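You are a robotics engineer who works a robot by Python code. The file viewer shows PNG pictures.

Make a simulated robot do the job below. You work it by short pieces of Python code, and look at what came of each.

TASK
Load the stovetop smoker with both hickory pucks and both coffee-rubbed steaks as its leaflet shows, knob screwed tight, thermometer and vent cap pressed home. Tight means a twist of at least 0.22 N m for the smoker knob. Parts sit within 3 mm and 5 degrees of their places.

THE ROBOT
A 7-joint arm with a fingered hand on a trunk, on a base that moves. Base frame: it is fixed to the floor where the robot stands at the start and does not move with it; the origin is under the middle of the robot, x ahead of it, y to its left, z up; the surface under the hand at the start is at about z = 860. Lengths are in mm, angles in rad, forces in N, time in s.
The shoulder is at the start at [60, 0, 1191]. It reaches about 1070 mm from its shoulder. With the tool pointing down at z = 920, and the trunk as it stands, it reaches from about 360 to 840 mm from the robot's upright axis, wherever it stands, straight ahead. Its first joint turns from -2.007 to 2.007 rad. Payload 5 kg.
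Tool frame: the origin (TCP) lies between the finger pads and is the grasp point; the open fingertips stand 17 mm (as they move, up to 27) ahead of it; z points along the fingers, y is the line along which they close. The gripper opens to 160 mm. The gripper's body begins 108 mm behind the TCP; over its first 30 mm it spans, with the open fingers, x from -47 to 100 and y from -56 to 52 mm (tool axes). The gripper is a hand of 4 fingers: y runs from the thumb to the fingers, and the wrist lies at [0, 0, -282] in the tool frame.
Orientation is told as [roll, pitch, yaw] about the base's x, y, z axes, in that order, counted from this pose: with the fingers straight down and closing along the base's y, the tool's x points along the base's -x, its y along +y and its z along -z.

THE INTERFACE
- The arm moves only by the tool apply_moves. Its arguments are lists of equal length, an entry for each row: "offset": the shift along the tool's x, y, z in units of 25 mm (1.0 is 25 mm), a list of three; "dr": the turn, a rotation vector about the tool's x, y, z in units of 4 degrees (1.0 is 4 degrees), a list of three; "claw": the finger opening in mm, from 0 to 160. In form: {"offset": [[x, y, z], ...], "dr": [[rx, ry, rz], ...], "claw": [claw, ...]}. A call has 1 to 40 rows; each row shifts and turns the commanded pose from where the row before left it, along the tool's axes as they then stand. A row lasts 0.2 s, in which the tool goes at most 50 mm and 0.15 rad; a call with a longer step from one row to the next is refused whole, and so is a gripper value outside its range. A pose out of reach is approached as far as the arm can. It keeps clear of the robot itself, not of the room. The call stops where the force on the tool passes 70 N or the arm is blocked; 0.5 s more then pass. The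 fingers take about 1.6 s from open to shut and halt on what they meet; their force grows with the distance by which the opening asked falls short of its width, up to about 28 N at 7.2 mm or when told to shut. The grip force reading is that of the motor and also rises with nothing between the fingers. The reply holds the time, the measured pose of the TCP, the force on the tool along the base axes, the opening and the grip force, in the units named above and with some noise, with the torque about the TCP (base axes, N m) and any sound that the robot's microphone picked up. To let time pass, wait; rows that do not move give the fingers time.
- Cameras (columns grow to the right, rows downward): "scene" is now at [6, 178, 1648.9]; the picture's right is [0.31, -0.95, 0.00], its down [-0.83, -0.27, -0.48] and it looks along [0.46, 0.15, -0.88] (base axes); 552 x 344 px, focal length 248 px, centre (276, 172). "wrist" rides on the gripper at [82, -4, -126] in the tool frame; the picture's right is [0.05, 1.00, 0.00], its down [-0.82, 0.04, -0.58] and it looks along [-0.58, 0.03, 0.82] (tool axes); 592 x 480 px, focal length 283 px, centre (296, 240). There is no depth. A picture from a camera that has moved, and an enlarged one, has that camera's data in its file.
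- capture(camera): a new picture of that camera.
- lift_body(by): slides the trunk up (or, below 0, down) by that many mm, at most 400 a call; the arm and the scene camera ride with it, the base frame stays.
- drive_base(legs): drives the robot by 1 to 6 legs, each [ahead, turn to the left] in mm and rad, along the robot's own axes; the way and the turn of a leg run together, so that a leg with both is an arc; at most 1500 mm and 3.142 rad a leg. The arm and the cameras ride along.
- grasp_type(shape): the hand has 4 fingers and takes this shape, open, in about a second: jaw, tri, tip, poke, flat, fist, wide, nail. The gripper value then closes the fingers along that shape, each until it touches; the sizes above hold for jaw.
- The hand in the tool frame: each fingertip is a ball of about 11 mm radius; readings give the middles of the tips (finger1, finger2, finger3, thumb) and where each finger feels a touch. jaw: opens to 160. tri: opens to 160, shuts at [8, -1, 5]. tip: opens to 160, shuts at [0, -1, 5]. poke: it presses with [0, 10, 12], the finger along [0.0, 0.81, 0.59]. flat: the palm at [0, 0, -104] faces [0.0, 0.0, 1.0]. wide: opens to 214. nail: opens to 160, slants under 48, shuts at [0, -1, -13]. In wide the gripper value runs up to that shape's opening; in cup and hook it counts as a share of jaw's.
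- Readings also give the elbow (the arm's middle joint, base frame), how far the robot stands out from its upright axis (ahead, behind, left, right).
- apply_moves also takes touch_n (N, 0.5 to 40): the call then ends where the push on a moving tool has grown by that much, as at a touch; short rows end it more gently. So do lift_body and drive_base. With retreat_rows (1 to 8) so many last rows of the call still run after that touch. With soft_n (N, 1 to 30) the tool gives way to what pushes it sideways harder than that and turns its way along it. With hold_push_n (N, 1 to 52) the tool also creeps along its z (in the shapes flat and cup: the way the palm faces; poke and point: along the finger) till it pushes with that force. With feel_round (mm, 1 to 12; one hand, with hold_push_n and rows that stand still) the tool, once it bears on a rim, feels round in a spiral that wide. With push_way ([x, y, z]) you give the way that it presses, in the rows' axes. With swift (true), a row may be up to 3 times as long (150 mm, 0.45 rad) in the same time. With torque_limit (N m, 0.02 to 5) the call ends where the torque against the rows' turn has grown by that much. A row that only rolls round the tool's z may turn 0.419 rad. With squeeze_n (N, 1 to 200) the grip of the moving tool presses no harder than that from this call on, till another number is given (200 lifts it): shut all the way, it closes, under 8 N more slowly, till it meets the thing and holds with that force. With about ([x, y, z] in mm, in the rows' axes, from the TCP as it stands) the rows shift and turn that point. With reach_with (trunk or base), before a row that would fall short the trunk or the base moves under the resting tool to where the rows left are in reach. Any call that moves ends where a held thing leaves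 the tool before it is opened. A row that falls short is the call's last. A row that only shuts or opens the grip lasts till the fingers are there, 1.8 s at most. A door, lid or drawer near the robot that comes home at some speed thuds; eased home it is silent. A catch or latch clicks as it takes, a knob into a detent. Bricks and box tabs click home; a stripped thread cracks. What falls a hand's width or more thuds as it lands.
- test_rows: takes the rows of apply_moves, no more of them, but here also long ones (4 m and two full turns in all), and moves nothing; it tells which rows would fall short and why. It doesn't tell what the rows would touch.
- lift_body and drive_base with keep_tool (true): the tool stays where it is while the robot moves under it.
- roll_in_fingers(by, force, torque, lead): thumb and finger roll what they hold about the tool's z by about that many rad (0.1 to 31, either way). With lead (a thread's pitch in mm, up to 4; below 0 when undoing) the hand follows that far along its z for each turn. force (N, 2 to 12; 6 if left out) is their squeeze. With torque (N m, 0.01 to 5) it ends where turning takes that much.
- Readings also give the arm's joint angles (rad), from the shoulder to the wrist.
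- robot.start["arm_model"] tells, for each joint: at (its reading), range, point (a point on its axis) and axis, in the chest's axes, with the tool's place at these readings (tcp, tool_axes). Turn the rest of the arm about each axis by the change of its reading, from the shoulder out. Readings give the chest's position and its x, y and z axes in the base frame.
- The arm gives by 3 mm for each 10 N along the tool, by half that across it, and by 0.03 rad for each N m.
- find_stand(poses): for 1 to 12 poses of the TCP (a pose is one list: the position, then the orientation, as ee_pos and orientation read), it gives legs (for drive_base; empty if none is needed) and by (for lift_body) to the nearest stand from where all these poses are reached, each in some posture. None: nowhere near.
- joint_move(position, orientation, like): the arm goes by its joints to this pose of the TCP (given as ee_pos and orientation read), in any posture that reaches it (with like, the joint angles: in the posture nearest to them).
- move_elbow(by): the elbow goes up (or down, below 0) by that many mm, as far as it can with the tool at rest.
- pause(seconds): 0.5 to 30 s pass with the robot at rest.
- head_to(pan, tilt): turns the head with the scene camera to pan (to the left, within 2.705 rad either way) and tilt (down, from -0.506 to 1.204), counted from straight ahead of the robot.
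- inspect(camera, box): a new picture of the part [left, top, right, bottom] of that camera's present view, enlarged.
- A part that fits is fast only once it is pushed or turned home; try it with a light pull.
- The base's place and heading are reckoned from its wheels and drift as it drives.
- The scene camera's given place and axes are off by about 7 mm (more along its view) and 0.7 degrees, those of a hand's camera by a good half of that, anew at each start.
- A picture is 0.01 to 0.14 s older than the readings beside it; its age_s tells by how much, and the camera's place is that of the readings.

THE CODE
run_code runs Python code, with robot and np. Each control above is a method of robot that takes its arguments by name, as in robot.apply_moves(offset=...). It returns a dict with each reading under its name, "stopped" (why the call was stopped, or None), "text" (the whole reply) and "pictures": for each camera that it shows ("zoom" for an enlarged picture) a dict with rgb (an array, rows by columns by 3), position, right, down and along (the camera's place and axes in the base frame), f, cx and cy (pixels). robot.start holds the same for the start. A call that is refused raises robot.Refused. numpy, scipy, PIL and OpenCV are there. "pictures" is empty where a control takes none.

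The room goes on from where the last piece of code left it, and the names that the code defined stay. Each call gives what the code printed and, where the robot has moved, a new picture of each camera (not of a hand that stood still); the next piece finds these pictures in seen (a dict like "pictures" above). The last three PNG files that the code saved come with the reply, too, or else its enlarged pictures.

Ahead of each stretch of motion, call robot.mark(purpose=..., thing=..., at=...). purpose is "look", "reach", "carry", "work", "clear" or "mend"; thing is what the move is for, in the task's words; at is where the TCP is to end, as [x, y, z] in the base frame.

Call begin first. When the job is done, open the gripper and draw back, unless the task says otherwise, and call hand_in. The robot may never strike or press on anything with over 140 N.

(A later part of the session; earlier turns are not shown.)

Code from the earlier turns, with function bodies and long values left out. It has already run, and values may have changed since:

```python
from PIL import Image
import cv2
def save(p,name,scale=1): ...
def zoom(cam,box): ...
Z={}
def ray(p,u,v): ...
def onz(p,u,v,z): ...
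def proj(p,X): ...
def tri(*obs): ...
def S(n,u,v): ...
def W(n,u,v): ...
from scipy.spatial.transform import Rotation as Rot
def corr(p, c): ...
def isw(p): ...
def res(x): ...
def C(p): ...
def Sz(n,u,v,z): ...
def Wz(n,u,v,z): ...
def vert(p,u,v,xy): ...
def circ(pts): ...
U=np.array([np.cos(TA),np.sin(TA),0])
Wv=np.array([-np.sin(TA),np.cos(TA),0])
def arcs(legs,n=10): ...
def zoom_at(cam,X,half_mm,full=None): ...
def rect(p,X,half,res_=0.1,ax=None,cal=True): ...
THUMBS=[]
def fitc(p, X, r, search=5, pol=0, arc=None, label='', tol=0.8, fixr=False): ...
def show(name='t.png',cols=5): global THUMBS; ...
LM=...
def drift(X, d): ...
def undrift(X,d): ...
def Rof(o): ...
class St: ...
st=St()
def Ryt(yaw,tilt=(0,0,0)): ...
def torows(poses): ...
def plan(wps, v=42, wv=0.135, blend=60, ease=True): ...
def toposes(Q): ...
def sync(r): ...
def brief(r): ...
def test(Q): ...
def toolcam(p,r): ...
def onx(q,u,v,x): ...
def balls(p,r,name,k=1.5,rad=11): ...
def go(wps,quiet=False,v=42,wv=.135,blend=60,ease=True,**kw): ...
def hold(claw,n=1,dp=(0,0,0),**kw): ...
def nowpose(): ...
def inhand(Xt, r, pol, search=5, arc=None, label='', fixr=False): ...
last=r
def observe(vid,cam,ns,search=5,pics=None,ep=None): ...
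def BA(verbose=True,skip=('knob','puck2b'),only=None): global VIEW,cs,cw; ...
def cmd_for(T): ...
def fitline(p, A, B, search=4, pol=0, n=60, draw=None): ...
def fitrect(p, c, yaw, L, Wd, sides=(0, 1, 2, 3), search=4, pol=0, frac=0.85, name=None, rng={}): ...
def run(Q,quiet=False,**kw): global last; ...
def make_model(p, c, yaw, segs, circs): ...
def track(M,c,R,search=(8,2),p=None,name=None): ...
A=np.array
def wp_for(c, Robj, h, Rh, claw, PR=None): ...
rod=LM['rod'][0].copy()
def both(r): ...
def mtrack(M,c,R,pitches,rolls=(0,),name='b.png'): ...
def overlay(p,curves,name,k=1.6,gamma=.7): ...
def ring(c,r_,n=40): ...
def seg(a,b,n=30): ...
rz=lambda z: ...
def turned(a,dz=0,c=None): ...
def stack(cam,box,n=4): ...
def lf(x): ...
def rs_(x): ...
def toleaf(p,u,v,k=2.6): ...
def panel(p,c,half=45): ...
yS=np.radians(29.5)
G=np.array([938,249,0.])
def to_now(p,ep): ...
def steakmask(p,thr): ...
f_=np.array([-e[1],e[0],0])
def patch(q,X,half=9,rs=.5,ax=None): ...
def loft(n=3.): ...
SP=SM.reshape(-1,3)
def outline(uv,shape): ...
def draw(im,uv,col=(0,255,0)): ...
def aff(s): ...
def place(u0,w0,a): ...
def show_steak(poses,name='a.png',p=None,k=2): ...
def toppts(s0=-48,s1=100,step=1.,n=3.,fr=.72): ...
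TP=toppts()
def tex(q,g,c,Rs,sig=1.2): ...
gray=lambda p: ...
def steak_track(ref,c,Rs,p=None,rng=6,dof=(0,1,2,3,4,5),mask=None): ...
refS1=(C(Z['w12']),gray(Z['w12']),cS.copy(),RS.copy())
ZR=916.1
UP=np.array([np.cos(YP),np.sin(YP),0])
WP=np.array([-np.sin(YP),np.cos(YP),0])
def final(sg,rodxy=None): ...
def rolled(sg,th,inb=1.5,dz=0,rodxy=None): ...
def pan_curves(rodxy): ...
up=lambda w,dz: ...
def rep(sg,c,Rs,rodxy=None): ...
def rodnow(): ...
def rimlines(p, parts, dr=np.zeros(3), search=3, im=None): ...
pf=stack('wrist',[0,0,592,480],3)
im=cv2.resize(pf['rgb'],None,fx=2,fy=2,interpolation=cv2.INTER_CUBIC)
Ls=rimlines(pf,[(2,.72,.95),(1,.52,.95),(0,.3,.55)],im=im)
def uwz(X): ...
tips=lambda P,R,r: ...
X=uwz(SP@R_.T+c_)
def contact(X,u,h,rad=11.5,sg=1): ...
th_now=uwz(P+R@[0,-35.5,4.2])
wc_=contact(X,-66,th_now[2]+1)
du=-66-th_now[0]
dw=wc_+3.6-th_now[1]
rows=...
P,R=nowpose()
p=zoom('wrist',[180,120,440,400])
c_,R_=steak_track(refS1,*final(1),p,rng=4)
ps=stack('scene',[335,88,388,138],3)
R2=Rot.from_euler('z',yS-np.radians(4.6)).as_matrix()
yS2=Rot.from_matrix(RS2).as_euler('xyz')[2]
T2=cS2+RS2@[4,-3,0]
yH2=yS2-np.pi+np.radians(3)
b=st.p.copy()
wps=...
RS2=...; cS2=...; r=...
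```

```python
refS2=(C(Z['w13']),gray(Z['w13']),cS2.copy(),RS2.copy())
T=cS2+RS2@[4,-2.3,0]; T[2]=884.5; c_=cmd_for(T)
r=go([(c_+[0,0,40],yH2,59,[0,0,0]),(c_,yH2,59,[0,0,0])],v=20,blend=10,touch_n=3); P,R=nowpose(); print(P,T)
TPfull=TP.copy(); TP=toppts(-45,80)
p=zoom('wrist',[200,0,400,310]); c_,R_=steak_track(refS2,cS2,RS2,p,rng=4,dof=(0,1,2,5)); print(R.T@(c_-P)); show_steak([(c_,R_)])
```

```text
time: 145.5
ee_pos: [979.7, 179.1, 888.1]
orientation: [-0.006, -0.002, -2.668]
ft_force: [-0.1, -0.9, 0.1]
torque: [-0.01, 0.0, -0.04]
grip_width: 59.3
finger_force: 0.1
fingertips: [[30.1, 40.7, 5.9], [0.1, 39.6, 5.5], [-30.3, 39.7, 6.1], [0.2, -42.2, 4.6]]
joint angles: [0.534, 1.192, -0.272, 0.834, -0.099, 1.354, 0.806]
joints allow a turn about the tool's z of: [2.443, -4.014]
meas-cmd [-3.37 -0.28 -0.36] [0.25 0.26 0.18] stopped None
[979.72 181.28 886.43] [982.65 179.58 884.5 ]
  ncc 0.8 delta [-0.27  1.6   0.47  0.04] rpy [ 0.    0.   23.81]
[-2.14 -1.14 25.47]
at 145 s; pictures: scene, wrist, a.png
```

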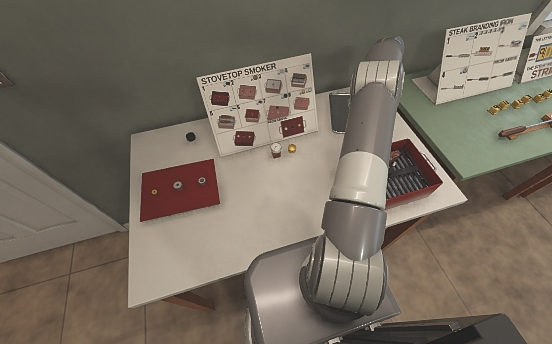

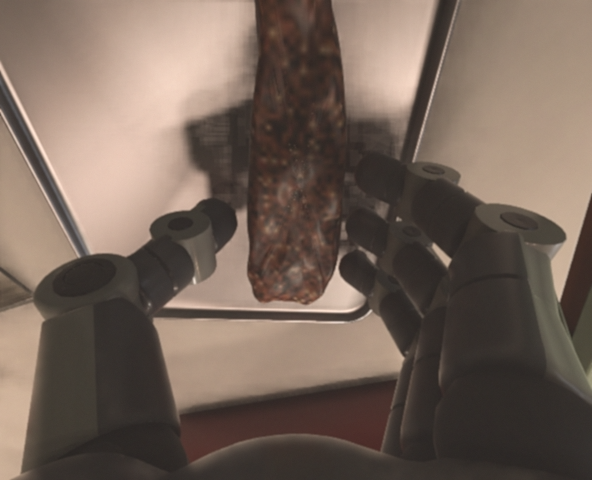

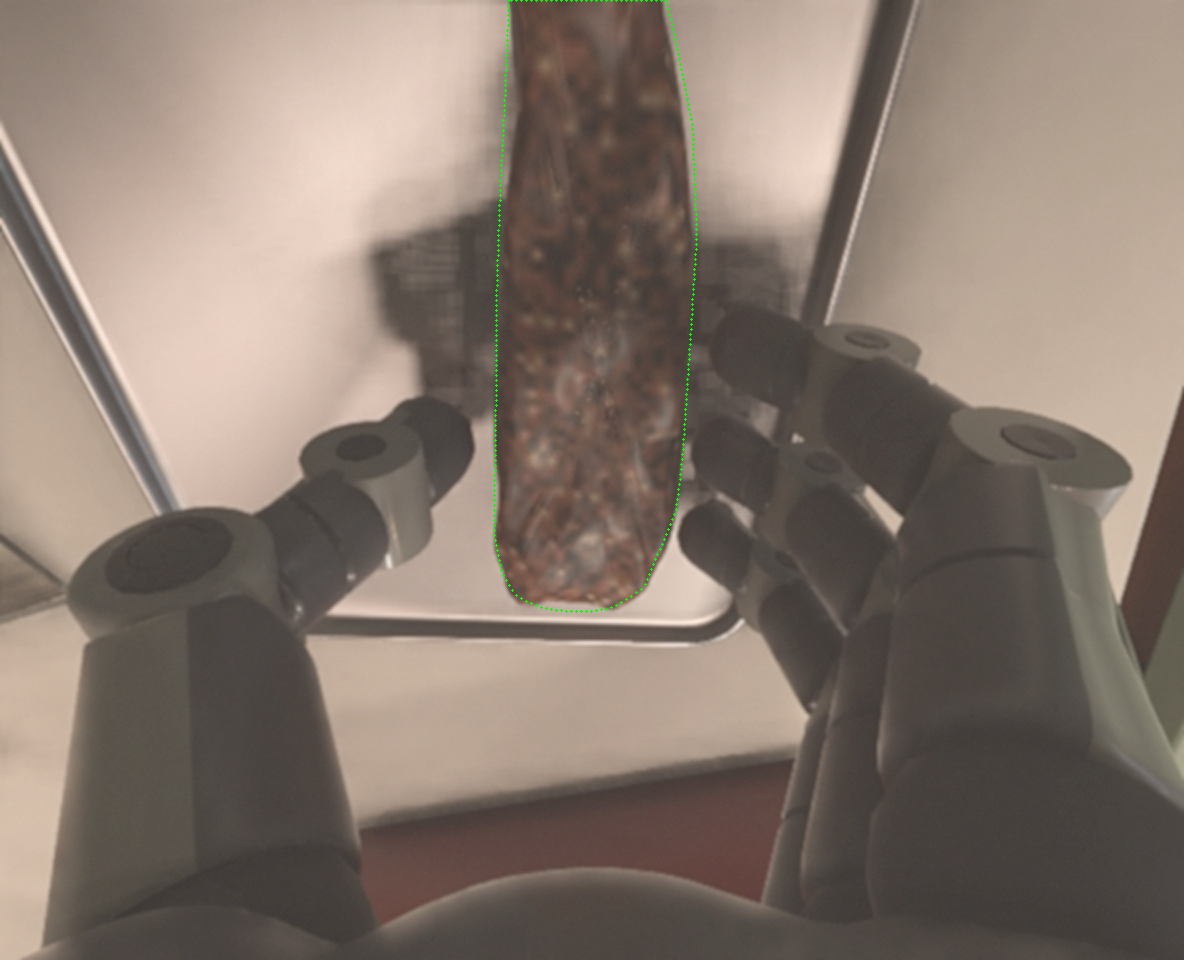

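```python
r=hold(30,5,dp=(0.5,0,-.5),squeeze_n=12)
assert r['touch'][3] is not None and r['finger_force']>10
P,R=nowpose(); p=zoom('wrist',[200,0,400,310]); c_,R_=steak_track(refS2,c_,R_,p,rng=3,dof=(0,1,2,5)); hS,RhS=R.T@(c_-P),R.T@R_; print(hS)
ZR=912.8
def rolled(sg,th,inb=1.5,dz=0,rodxy=None):
    c,Rf=final(sg,rodxy); k=np.array([0,-20. if sg>0 else 14.,12.3]); a=np.radians(th); Rn=Rf@Rot.from_euler('x',sg*a).as_matrix()
    return c+Rf@k-sg*WP*(9*a+inb)+[0,0,dz]-Rn@k,Rn
PR=(P,R); wa=wp_for(*rolled(-1,22,dz=125),hS,RhS,30,PR); wb=wp_for(*rolled(-1,22,dz=48),hS,RhS,30,PR); wc=wp_for(*rolled(-1,22,dz=4),hS,RhS,30,PR); print(wc)
w1=(st.p+[0,0,150],st.yaw,30,[0,0,0])
r=test(plan([w1,wa,wc],v=30,blend=50))
if r['text'].startswith('every'):
    robot.mark(purpose='carry',thing='coffee-rubbed steak',at=wc[0].tolist())
    r=run(plan([w1,wa,wb],v=30,blend=50))
    P,R=nowpose(); p=zoom('wrist',[200,0,400,310]); c_,R_=steak_track(refS2,P+R@hS,R@RhS,p,rng=3); hS,RhS=R.T@(c_-P),R.T@R_; print(hS)
    pf=robot.capture(camera='wrist')['pictures']['wrist']; overlay(pf,pan_curves(rod),'a.png',k=2.2)
```

```text
time: 147.2
ee_pos: [980.8, 180.0, 887.3]
orientation: [-0.006, -0.002, -2.668]
ft_force: [0.2, -0.5, 1.2]
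mean force: [0.15, 0.21, 0.05]
torque: [-0.06, -0.02, 0.0]
grip_width: 45.6
finger_force: 12.0
fingertips: [[31.0, 32.6, 6.0], [-0.1, 33.8, 5.6], [-30.1, 31.3, 5.6], [0.1, -34.2, 3.8]]
touch: [[29.3, 23.3, 6.4], [-1.3, 26.6, 7.7], [-29.2, 24.2, 7.0], [-0.7, -24.3, 6.4]]
joint angles: [0.536, 1.194, -0.272, 0.831, -0.101, 1.356, 0.806]
joints allow a turn about the tool's z of: [2.443, -4.014]
meas-cmd [-2.77  0.62 -0.66] [0.25 0.26 0.18] stopped None
  ncc 0.79 delta [ 0.22 -0.    0.43 -0.32] rpy [ 0.    0.   23.49]
[-2.24 -2.64 25.28]
(array([657.71, -12.07, 948.66]), np.float64(-3.849069701951922), 30, array([-0.38, -0.02, -0.  ]))
23 every row is in reach
fingertips at the last pose, as now bent (base frame): [[659.0, -56.0, 953.0], [635.0, -38.0, 955.0], [614.0, -18.0, 955.0], [677.0, 11.0, 931.0]]
time: 151.8
ee_pos: [654.0, -12.6, 990.9]
orientation: [0.387, -0.031, 2.439]
ft_force: [-0.1, -0.3, -2.9]
torque: [0.04, 0.0, 0.01]
grip_width: 45.5
finger_force: 12.0
fingertips: [[31.0, 32.6, 6.0], [-0.1, 33.8, 5.6], [-30.1, 31.3, 5.6], [0.1, -34.2, 3.8]]
touch: [[29.1, 23.1, 6.7], [-1.5, 26.0, 7.6], [-29.7, 24.2, 7.3], [-0.5, -25.4, 6.0]]
joint angles: [0.161, 0.531, -0.73, 2.025, -0.234, 1.154, 1.883]
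joints allow a turn about the tool's z of: [2.967, -5.411]
meas-cmd [-3.71 -0.53 -1.76] [0.15 0.5  0.29] stopped None
  ncc 0.67 delta [0.71 0.24 0.26 1.59 0.32 0.07] rpy [-20.99   0.53 -43.58]
[-1.62 -3.51 24.9 ]
at 152 s; pictures: scene, wrist, a.png
```

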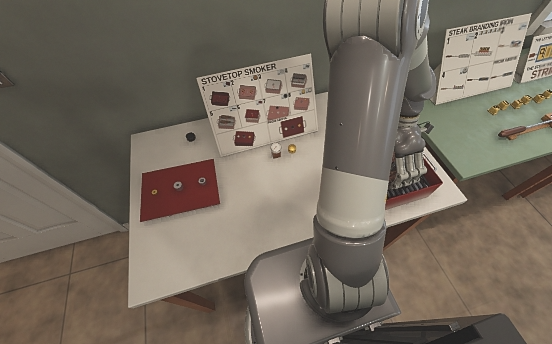

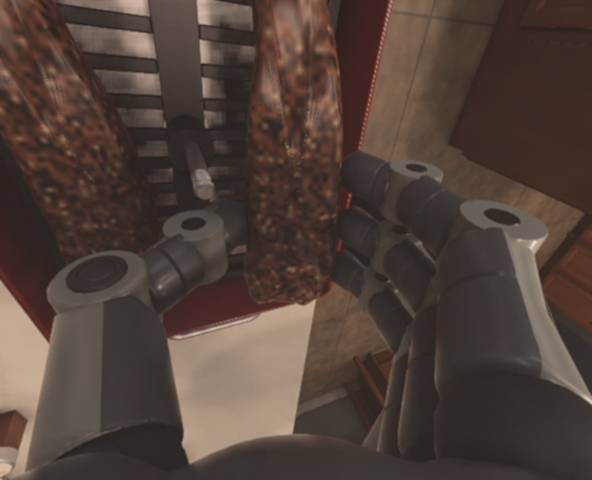

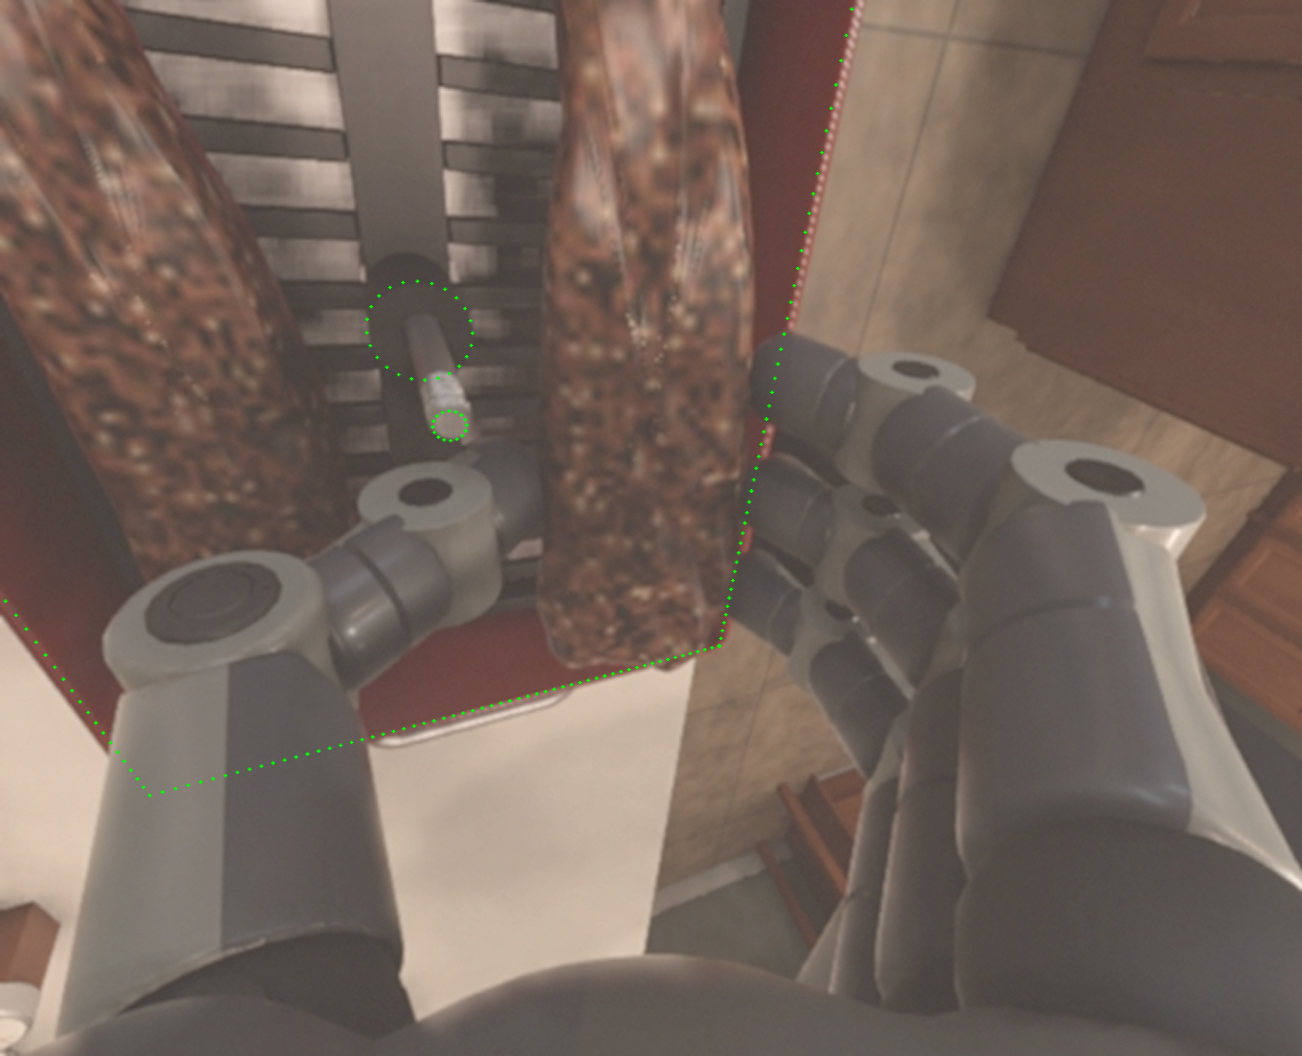

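```python
TP=toppts(-15,80); c1,R1=steak_track(refS1,*final(1),zoom('wrist',[0,0,200,270]),rng=3); rep(1,c1,R1); Y,d=rodnow(); TP=toppts(-45,80)
wc=wp_for(*rolled(-1,21,inb=0.5,dz=4),hS,RhS,30,(P,R))
Q=np.vstack([plan([up(wc,10)],v=5,ease=False)]); Q=np.vstack([Q]+[Q[-1]-np.r_[0,0,dz,np.zeros(5)] for dz in (3,5,7,9,11,13)])
r=run(Q,touch_n=2.5)
P,R=nowpose(); p=zoom('wrist',[200,0,400,310]); c_,R_=steak_track(refS2,P+R@hS,R@RhS,p,rng=3); rep(-1,c_,R_); print(uwz(tips(P,R,last))); rodnow()
X=np.r_[rod[:2],945.5]; print(fitc(zoom_at('wrist',X,18),X,12,3,0,label='hub')[:2]); show('b.png')
```

```text
ncc 0.66 delta [-1.52 -0.21 -0.68 -0.75  0.79  2.05] rpy [ -0.73   0.8  -41.7 ]
  steak u -1.9 w err -0.0 z -0.9 lowest -1.6 rpy vs place [-0.73  0.8   2.05]
  rod seen [703.95  -0.23 994.29] 5.89
time: 155.1
ee_pos: [655.8, -14.2, 949.6]
orientation: [0.379, -0.018, 2.431]
ft_force: [-0.2, 0.4, -2.9]
torque: [0.05, 0.05, -0.02]
grip_width: 45.5
finger_force: 11.6
fingertips: [[31.0, 32.6, 6.0], [-0.1, 33.8, 5.6], [-30.1, 31.3, 5.6], [0.1, -34.2, 3.8]]
touch: [[28.8, 23.4, 8.0], [-1.3, 26.1, 7.8], [-29.2, 23.5, 7.1], [-1.1, -24.9, 6.1]]
joint angles: [0.194, 0.611, -0.695, 2.039, -0.143, 1.038, 1.902]
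joints allow a turn about the tool's z of: [2.793, -5.585]
stopped in row 13: the force on the tool changed by as much as was asked; the commanded pose now lies on the row's line, as far along as the tool got
meas-cmd [-1.19 -1.67  0.  ] [ 0.39  0.01 -0.01] stopped stopped in row 13: the force on the tool changed by as much as was asked; the commanded pose now lies on the row's line, as far along as the tool got
  ncc 0.67 delta [ 0.06 -0.08 -0.05 -0.25  0.14  0.09] rpy [-20.85   0.11 -43.99]
  steak u 1.8 w err 1.4 z 11.9 lowest 7.7 rpy vs place [-20.85   0.11  -0.24]
[[  3.27 -73.8   42.25]
 [-27.8  -75.05  43.66]
 [-57.84 -73.01  43.31]
 [-28.64 -11.26  20.07]]
  rod seen [707.4   -2.88 994.29] 4.95
(array([703.14,   1.51, 945.5 ]), np.float64(24.2124643395774))
at 155 s; pictures: scene, wrist, b.png
```

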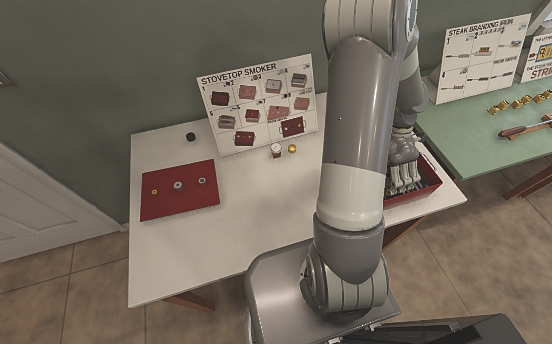

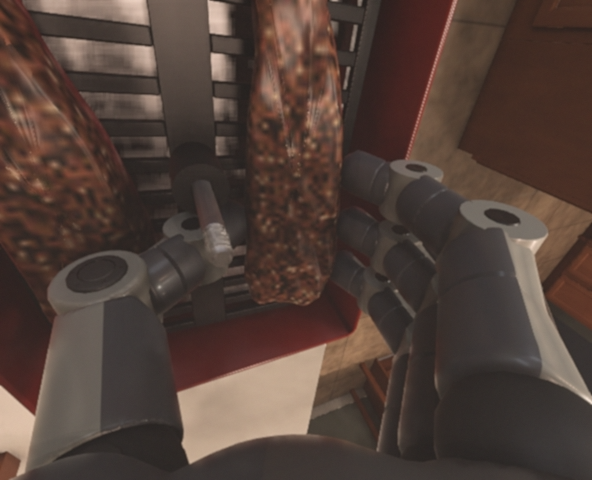

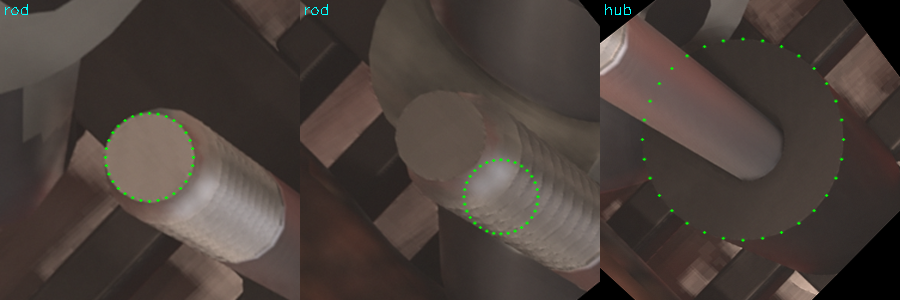

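```python
b=st.p-2.2*UP
r=run(np.array([np.r_[b+[0,0,.3],st.yaw,30,st.tilt]]*2),quiet=True)
robot.mark(purpose='clear',thing='coffee-rubbed steak',at=(b+[0,0,100]).tolist())
Q=np.array([np.r_[b+[0,0,dz],st.yaw,c,st.tilt] for dz,c in [(0.7,50),(1.4,50),(2.2,54),(3.2,58),(3.2,58),(3.2,58)]])
r=run(Q)
P,R=nowpose(); p=zoom('wrist',[190,0,400,310]); c_,R_=steak_track(refS2,*final(-1),p,rng=6); rep(-1,c_,R_); print(uwz(tips(P,R,last)))
TP=toppts(-15,60); c1,R1=steak_track(refS1,*final(1),zoom('wrist',[0,0,200,290]),rng=3); rep(1,c1,R1); TP=toppts(-45,80)
X=np.r_[rod[:2],945.5]; print(fitc(zoom_at('wrist',X,18),X,12,3,0,label='hub')[:2]); print(fitc(zoom_at('wrist',rod,9),rod,2.97,2,0,label='rod')[:2]); show('b.png')
show_steak([final(-1),final(1)])
```

```text
time: 157.9
ee_pos: [655.4, -11.9, 950.9]
orientation: [0.38, -0.018, 2.43]
ft_force: [0.3, -0.1, -0.5]
mean force: [-0.39, 0.11, -0.06]
torque: [0.02, -0.02, 0.0]
grip_width: 57.5
finger_force: 0.0
fingertips: [[30.0, 39.2, 6.0], [-0.1, 39.6, 6.7], [-30.0, 39.0, 6.1], [-0.3, -41.3, 3.4]]
joint angles: [0.185, 0.604, -0.7, 2.042, -0.148, 1.044, 1.908]
joints allow a turn about the tool's z of: [2.793, -5.585]
meas-cmd [ 0.06 -0.82 -1.9 ] [ 0.34  0.05 -0.06] stopped None
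  ncc 0.47 delta [-0.6   3.42  2.31 -0.79 -0.87 -1.36] rpy [ -0.78  -0.88 -45.1 ]
  steak u -0.1 w err 2.8 z 2.5 lowest 1.4 rpy vs place [-0.78 -0.88 -1.35]
[[ -0.12 -79.6   46.11]
 [-30.21 -80.48  46.1 ]
 [-60.11 -79.93  46.92]
 [-31.46  -4.16  19.07]]
  ncc 0.52 delta [-3.1   0.76 -1.21 -0.93  2.48  1.92] rpy [ -0.89   2.5  -41.85]
  steak u -4.2 w err 0.9 z -1.7 lowest -3.9 rpy vs place [-0.89  2.5   1.9 ]
(array([703.12,   1.23, 945.5 ]), np.float64(23.85236672221475))
(array([703.77,   0.66, 994.29]), np.float64(6.037654257931115))
at 158 s; pictures: scene, wrist, b.png, a.png
```

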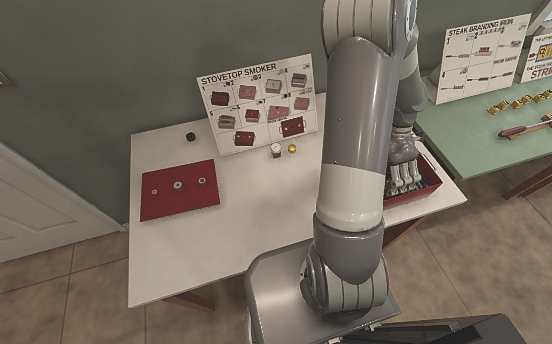

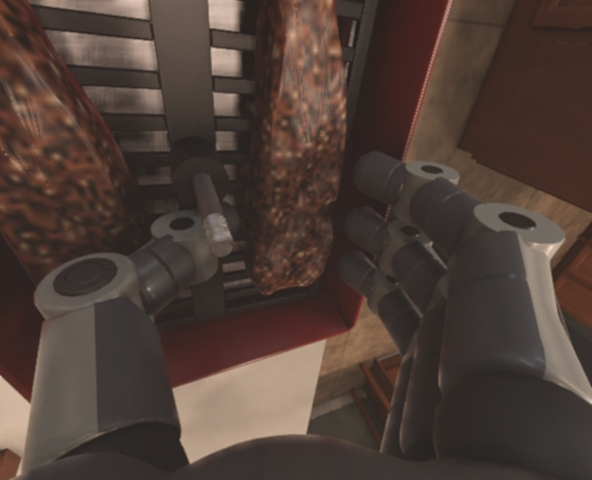

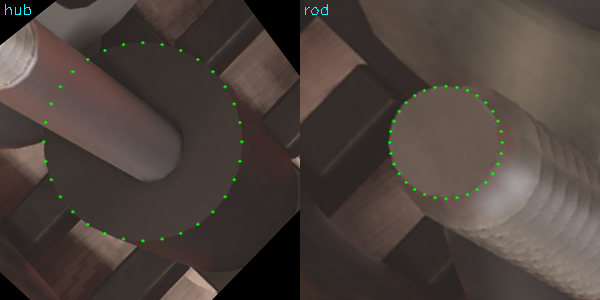

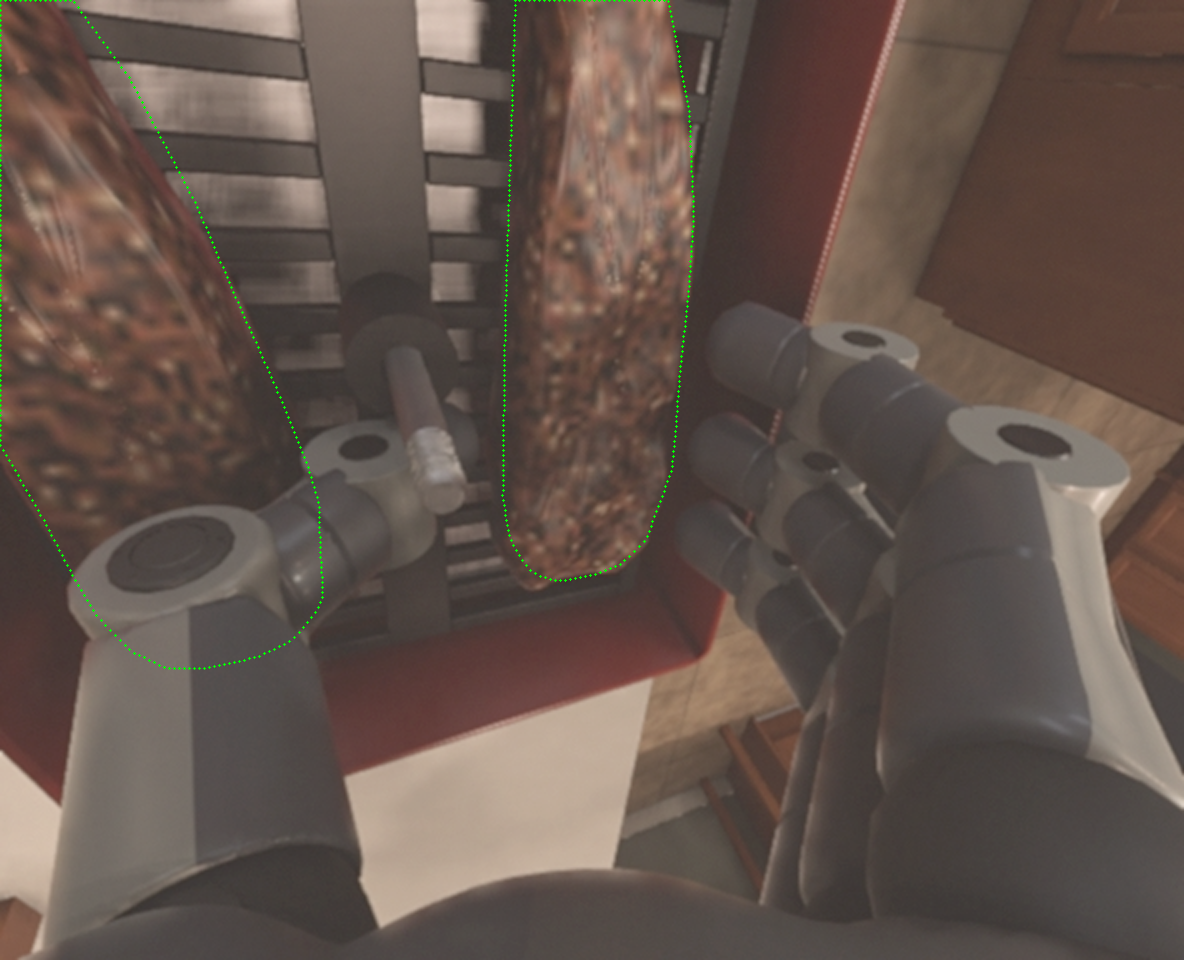

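```python
p=stack('wrist',[190,0,400,310],2)
for dz in (0,1.5):
    c0,Rf=final(-1); c_,R_=steak_track(refS2,c0+[0,0,dz],Rf,p,rng=4.5,dof=(0,1,5)); rep(-1,c_,R_)
TP=toppts(-45,80,fr=.5); c_,R_=steak_track(refS2,c_,R_,p,rng=1.5); rep(-1,c_,R_)
c3,R3=steak_track(refS1,c_,R_,p,rng=1.5); rep(-1,c3,R3)
show_steak([(c_,R_)],'a.png',p)
```

```text
ncc 0.46 delta [-1.77  2.34 -1.96] rpy [  0.     0.   -45.71]
  steak u -1.7 w err 2.0 z 0.0 lowest 0.0 rpy vs place [ 0.    0.   -1.96]
  ncc 0.47 delta [-1.01  3.07 -1.9 ] rpy [  0.     0.   -45.65]
  steak u -0.9 w err 2.7 z 1.5 lowest 1.5 rpy vs place [ 0.   0.  -1.9]
  ncc 0.51 delta [-0.63 -0.68 -1.39 -0.66  0.51 -0.31] rpy [ -0.66   0.51 -45.96]
  steak u -1.8 w err 1.7 z -0.0 lowest -0.5 rpy vs place [-0.66  0.51 -2.21]
  ncc 0.34 delta [ 0.89  0.86  1.1   1.71  0.68 -0.68] rpy [  1.04   1.2  -46.64]
  steak u -1.1 w err 3.2 z 0.9 lowest 0.0 rpy vs place [ 1.04  1.2  -2.89]
at 158 s; pictures: a.png
```

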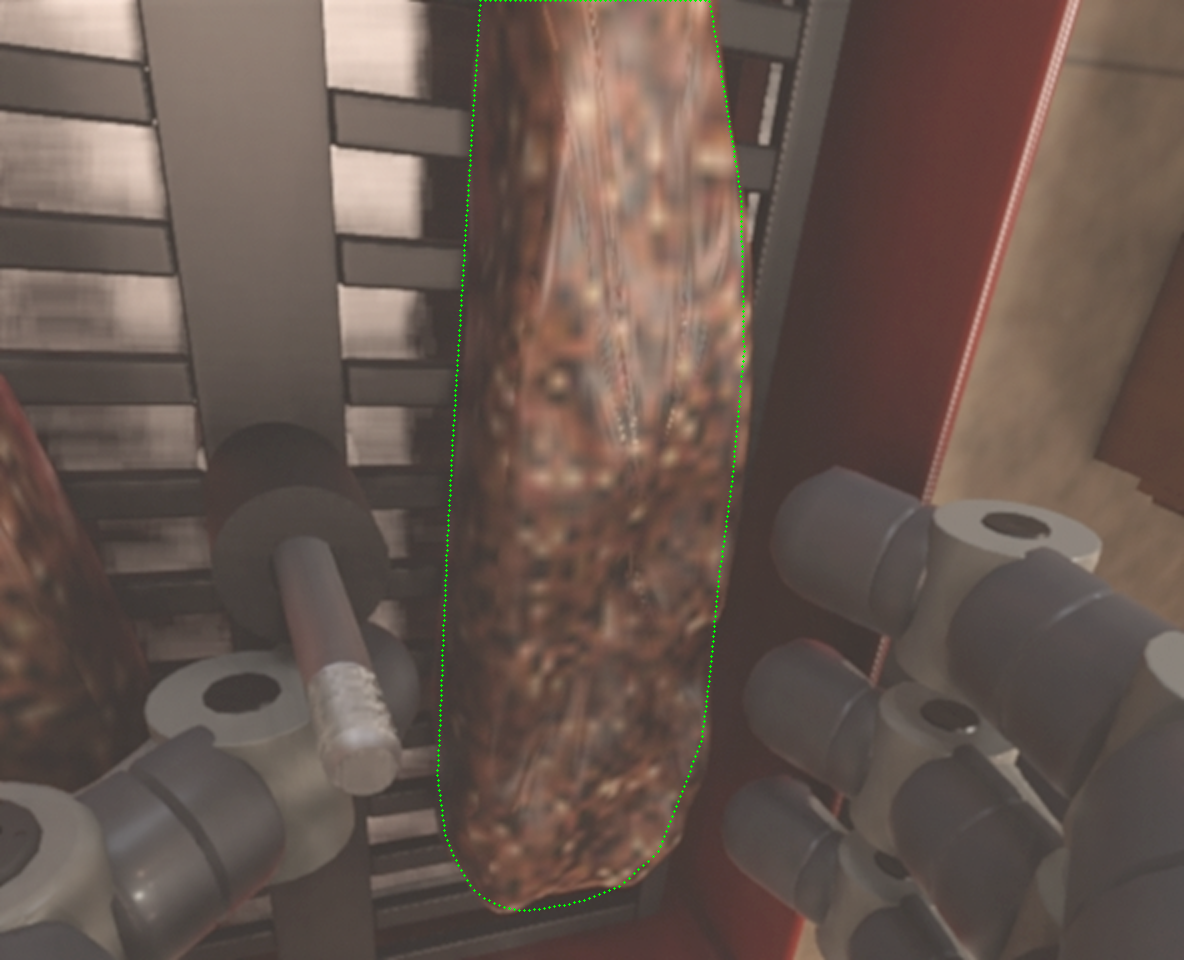

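```python
X=uwz(SP@R_.T+c_)+[0,.4,0]
th_now=uwz(P+R@[0,-35.5,4.0]); wc_=contact(X,-50,th_now[2],sg=-1); print(th_now,wc_)
b=st.p.copy(); du=-51-th_now[0]; dw=wc_-4.8-th_now[1]; print(du,dw)
robot.mark(purpose='work',thing='coffee-rubbed steak',at=(b+du*UP+dw*WP).tolist())
rows=[(.25*du,0,.5,52),(.6*du,0,.5,45),(.9*du,0,.5,45),(du,.3*dw,.5,45),(du+.7,.6*dw,.5,45),(du+1.4,.85*dw,.5,45),(du+2,dw,.5,45),(du+2,dw,.5,45),(du+2,dw,.5,45)]
r=run(np.array([np.r_[b+a*UP+w_*WP+[0,0,z],st.yaw,c,st.tilt] for a,w_,z,c in rows]))
P,R=nowpose(); p=stack('wrist',[190,0,400,310],2); TP=toppts(-45,65,fr=.55)
c_,R_=steak_track(refS2,*final(-1),p,rng=3,dof=(0,1,5)); rep(-1,c_,R_); c_,R_=steak_track(refS2,c_,R_,p,rng=1.5); rep(-1,c_,R_); print(uwz(tips(P,R,last)))
Y=fitc(zoom_at('wrist',rod,9),rod,2.97,2.5,0,label='rod'); print(uwz(Y[0]),Y[1]); show('b.png')
```

```text
[-31.09  -9.77  20.67] -9.97470207775725
-19.911940769144017 -5.00707946931834
time: 159.8
ee_pos: [637.5, -4.0, 952.4]
orientation: [0.38, -0.018, 2.43]
ft_force: [0.0, 0.1, 0.5]
mean force: [-0.22, 0.49, 0.43]
torque: [0.02, -0.01, 0.02]
grip_width: 45.5
finger_force: 0.1
fingertips: [[30.3, 33.4, 5.7], [-0.2, 32.6, 5.9], [-30.4, 32.6, 4.7], [-0.8, -35.9, 4.7]]
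joint angles: [0.145, 0.576, -0.71, 2.093, -0.147, 1.023, 1.937]
joints allow a turn about the tool's z of: [2.793, -5.585]
meas-cmd [-1.07 -0.97 -0.9 ] [ 0.34  0.05 -0.06] stopped None
  ncc 0.46 delta [-1.72 -0.45  0.87] rpy [  0.     0.   -42.88]
  steak u -1.7 w err -0.2 z 0.0 lowest 0.0 rpy vs place [0.   0.   0.87]
  ncc 0.47 delta [ 0.94  0.76  1.98 -1.09 -0.46  0.22] rpy [ -1.09  -0.46 -42.65]
  steak u -0.6 w err 0.1 z 2.1 lowest 1.5 rpy vs place [-1.09 -0.46  1.1 ]
[[-18.37 -78.54  44.67]
 [-48.88 -78.11  44.75]
 [-79.06 -77.91  46.43]
 [-50.44 -14.07  20.46]]
[-0.27  0.19 81.49] 5.942037803225979
at 160 s; pictures: scene, wrist, b.png
```

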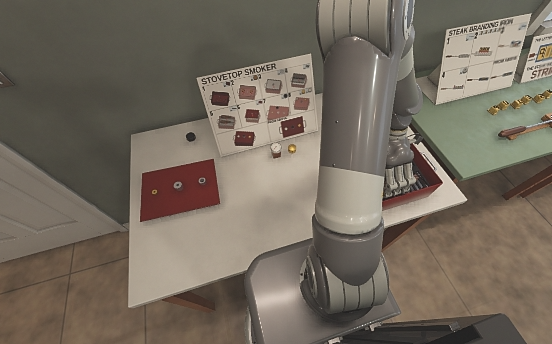

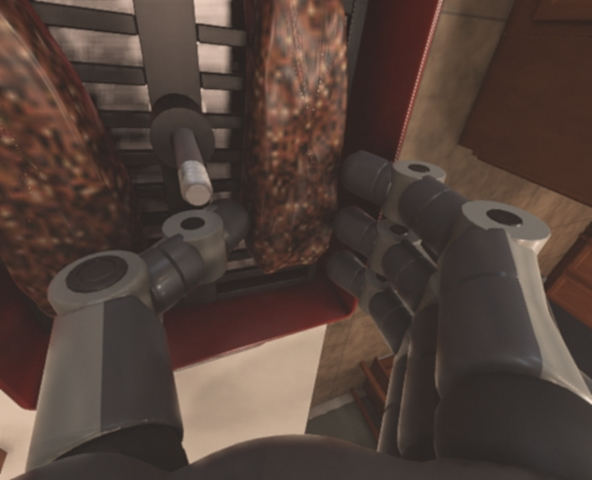

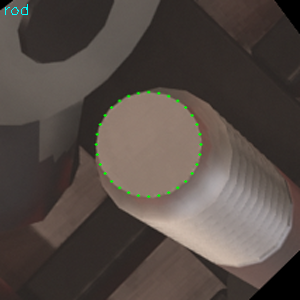

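```python
lh=LM['lid hub'][0].copy(); yD=np.arctan2(*(LM['lid vent'][0]-LM['grommet'][0])[1::-1]); print(np.degrees(yD)); yH=yD-np.pi/2; tl=[-.05,0,0]
T=lh-4.5*Ryt(yH)[:,1]; b=st.p.copy()
robot.mark(purpose='clear',thing='coffee-rubbed steak',at=(b+[0,0,100]).tolist())
wps=[(b+2.5*WP+[0,0,6],st.yaw,46,st.tilt),(b+3*WP+[0,0,115],st.yaw,46,st.tilt*.8),(U*170+Wv*560+[0,0,1045],-3.0,46,tl),([T[0],T[1],1010],yH,46,tl),([T[0],T[1],938],yH,46,tl)]
r=test(plan(wps+[([T[0],T[1],888],yH,46,tl)],blend=35))
if r['text'].startswith('every'):
    Q=plan(wps,blend=35); robot.mark(purpose='reach',thing='lid',at=[T[0],T[1],889])
    r=run(Q); observe('w15','wrist',['lid hub'],4); observe('s15','scene',['rod'],3); show('a.png'); print(nowpose()[0])
    ps=stack('scene',[335,135,445,215],3); TP=toppts(-45,95,fr=.6)
    c1,R1=steak_track(refS1,*final(1),ps,rng=3,dof=(0,1,5)); rep(1,c1,R1)
    c2,R2=steak_track(refS1,*final(-1),ps,rng=3,dof=(0,1,5)); rep(-1,c2,R2)
    save(ps,'b.png',2.5)
```

```text
-44.041266232776834
24 every row is in reach
fingertips at the last pose, as now bent (base frame): [[339.0, 617.0, 886.0], [318.0, 595.0, 886.0], [297.0, 574.0, 886.0], [269.0, 643.0, 885.0]]
time: 164.9
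ee_pos: [290.6, 618.0, 939.5]
orientation: [0.049, -0.004, -2.342]
ft_force: [0.0, -0.3, -0.7]
torque: [0.0, 0.0, 0.02]
grip_width: 46.1
finger_force: 0.1
fingertips: [[30.3, 33.4, 5.7], [-0.2, 32.6, 5.9], [-30.4, 32.6, 4.7], [-0.8, -35.9, 4.7]]
joint angles: [-0.754, 0.719, -0.11, 1.595, -0.222, 1.012, 1.984]
joints allow a turn about the tool's z of: [2.443, -5.411]
meas-cmd [-5.32 -1.05  1.5 ] [-0.12  0.2  -0.15] stopped None
w15 lid hub [300.26 616.18 890.37] 27.93 shift [1.11 0.26]
s15 rod [703.94  -0.24 994.29] 5.92 shift [-0.05 -0.5 ]
[290.84 617.66 937.87]
  ncc 0.83 delta [-1.05 -0.24  1.58] rpy [  0.     0.   -42.17]
  steak u -1.1 w err 0.1 z 0.0 lowest 0.0 rpy vs place [0.   0.   1.58]
  ncc 0.48 delta [-0.86 -1.25  0.02] rpy [  0.     0.   -43.73]
  steak u -0.9 w err -1.2 z 0.0 lowest 0.0 rpy vs place [0.   0.   0.02]
at 165 s; pictures: scene, wrist, a.png, b.png
```

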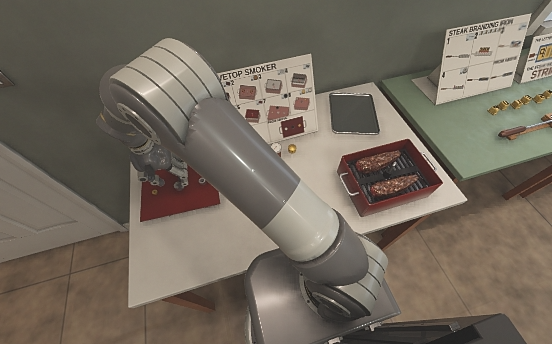

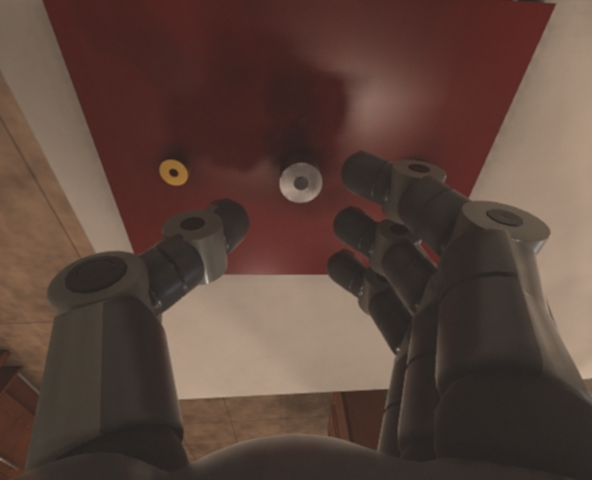

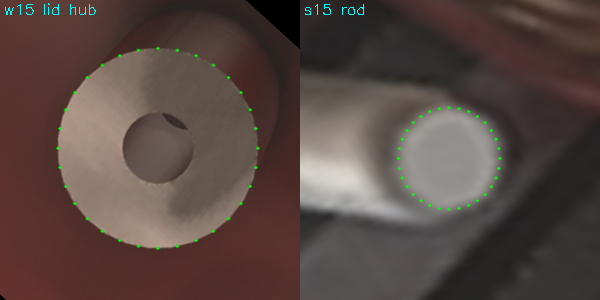

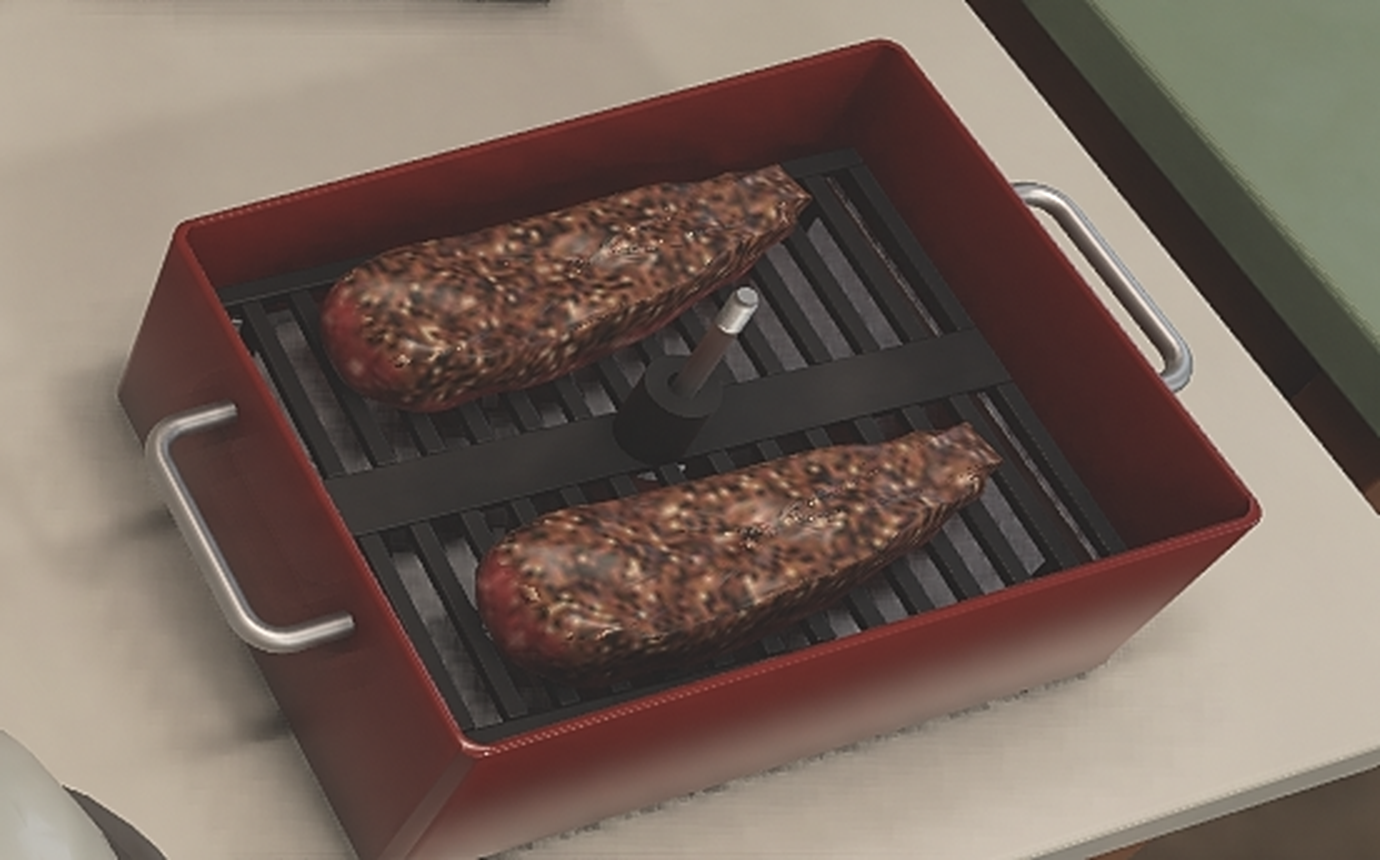

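```python
o=fitrect(ps,[rod[0],rod[1],916.1],np.radians(-43.4),249,27,sides=(0,2),search=3,pol=0,rng={0:(.62,.95),2:(.05,.35)})
observe('w15','wrist',['grommet'],3); THUMBS.clear()
cD=np.array([300.26,616.18,890.4]); T=cD-4.3*Ryt(yH)[:,1]; T[2]=886.5; c_=cmd_for(T)
Q=plan([(c_+[0,0,10],yH,44,tl)],v=15); Q=np.vstack([Q]+[Q[-1]-np.r_[0,0,dz,np.zeros(5)] for dz in (2,4,6,8,10,11.5)])
r=run(Q,touch_n=2); P,R=nowpose(); print(P,T)
h,d=inhand(R.T@(cD-P),14,-1,label='hub',search=3); print(h,d); show('a.png')
```

```text
side 0 yaw -43.96 dist 11.29
  side 2 yaw -43.28 dist 10.69
w15 grommet [239.19 675.45 878.43] 17.99 shift [1.14 0.45]
time: 168.2
ee_pos: [300.7, 620.4, 891.5]
orientation: [0.047, -0.003, -2.342]
ft_force: [0.2, -1.2, 2.2]
torque: [0.05, 0.07, 0.01]
grip_width: 44.3
finger_force: 0.1
fingertips: [[30.3, 33.4, 5.7], [-0.2, 32.6, 5.9], [-30.4, 32.6, 4.7], [-0.8, -35.9, 4.7]]
touch: [-, -, -, [1.2, -39.1, 19.1]]
joint angles: [-0.735, 0.801, -0.106, 1.588, -0.183, 0.918, 1.993]
joints allow a turn about the tool's z of: [2.269, -5.585]
stopped in row 11: the force on the tool changed by as much as was asked; the commanded pose now lies on the row's line, as far along as the tool got
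meas-cmd [-1.54 -0.16  0.02] [-0.    0.24 -0.15] stopped stopped in row 11: the force on the tool changed by as much as was asked; the commanded pose now lies on the row's line, as far along as the tool got
[298.62 619.02 889.78] [297.17 619.17 886.5 ]
[-1.7   3.27 -0.46] 27.785338927466153
at 168 s; pictures: scene, wrist, a.png
```

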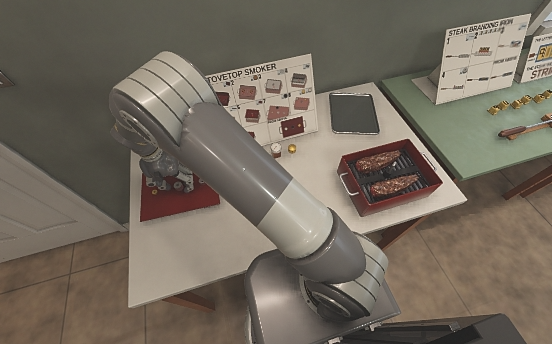

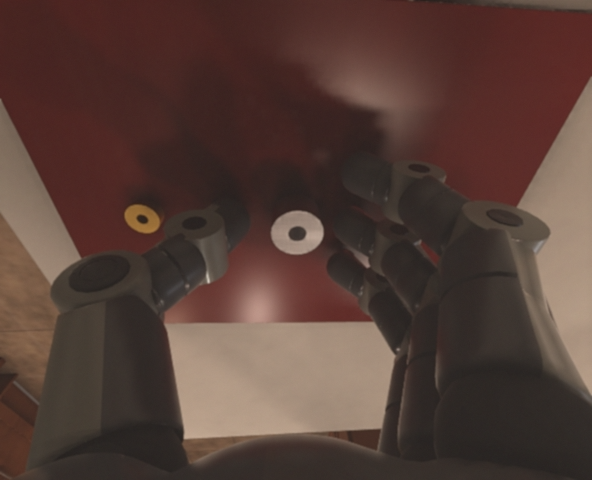

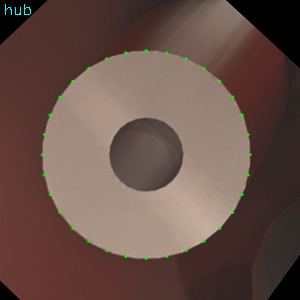

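```python
cD=P+R@np.array([-2.3,3.27,0.4]); pref=robot.capture(camera='wrist')['pictures']['wrist']; zd=-20.6; RD=Rot.from_euler('z',yD).as_matrix()
Mlid,im=make_model(pref,cD,yD,[(A([-134.5,35,zd]),A([-134.5,-35,zd]),1,3),(A([134.5,-10,zd]),A([134.5,50,zd]),1,3),(A([-75,-99.5,zd]),A([50,-99.5,zd]),1,3),(A([105,99.5,zd]),A([60,99.5,zd]),0,2)],[(np.zeros(3),14,-1),(A([-84.9,0,-12]),9,-1)])
Image.fromarray(im).save('a.png')
b=st.p+st.R@[-2.4,-.5,0]
Q=np.array([np.r_[b+[0,0,dz],st.yaw,c,st.tilt] for dz,c in [(0.3,38),(0.3,33),(0.3,33),(-.7,33),(-1.7,33),(-2.7,33),(-3.7,33)]])
r=run(Q,touch_n=2.5); P,R=nowpose(); print(P,inhand([0,3.7,-1],14,-1,search=3))
r=hold(0,8,squeeze_n=200)
P,R=nowpose(); h,d=inhand([0,6,-1],14,-1,search=5,label='hub'); print(h,d); show('b.png')
```

```text
seg [-135.1   35.   -20.6] [-135.21  -35.    -20.6 ]
  seg [135.2 -10.  -20.6] [135.23  50.   -20.6 ]
  seg [-75.   -99.72 -20.6 ] [  50.   -100.92  -20.6 ]
  seg [105.    99.89 -20.6 ] [ 60.    99.91 -20.6 ]
time: 170.4
ee_pos: [296.2, 616.6, 890.6]
orientation: [0.049, -0.003, -2.342]
ft_force: [-0.2, -0.7, 0.9]
torque: [-0.02, 0.0, -0.01]
grip_width: 34.0
finger_force: 0.0
fingertips: [[29.5, 26.7, 6.2], [-0.4, 26.8, 6.3], [-30.1, 27.1, 6.5], [-0.1, -29.6, 4.0]]
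joint angles: [-0.742, 0.798, -0.108, 1.595, -0.182, 0.915, 2.0]
joints allow a turn about the tool's z of: [2.269, -5.585]
stopped in row 6: the force on the tool changed by as much as was asked; the commanded pose now lies on the row's line, as far along as the tool got
meas-cmd [-4.02 -2.58 -0.01] [-0.08  0.16 -0.15] stopped stopped in row 6: the force on the tool changed by as much as was asked; the commanded pose now lies on the row's line, as far along as the tool got
[296.57 616.61 889.58] (array([ 2.09,  3.69, -1.01]), np.float64(27.69920029952347))
time: 173.1
ee_pos: [298.4, 618.7, 889.6]
orientation: [0.053, -0.002, -2.342]
ft_force: [-0.6, -0.6, 0.0]
mean force: [-0.27, 0.12, 0.26]
torque: [-0.06, -0.08, 0.0]
grip_width: 10.2
finger_force: 27.9
fingertips: [[30.2, -2.8, 0.4], [0.1, 31.5, 6.8], [-29.7, -4.3, 0.4], [-0.3, -14.2, 2.0]]
touch: [-, [0.2, 23.0, 5.2], -, [0.7, -4.7, 3.6]]
joint angles: [-0.744, 0.801, -0.11, 1.592, -0.185, 0.92, 2.0]
joints allow a turn about the tool's z of: [2.269, -5.585]
meas-cmd [-1.82 -0.48 -1.01] [-0.2  -0.04 -0.15] stopped None
[ 1.66  9.43 -0.82] 27.826125427638193
at 173 s; pictures: scene, wrist, a.png, b.png
```

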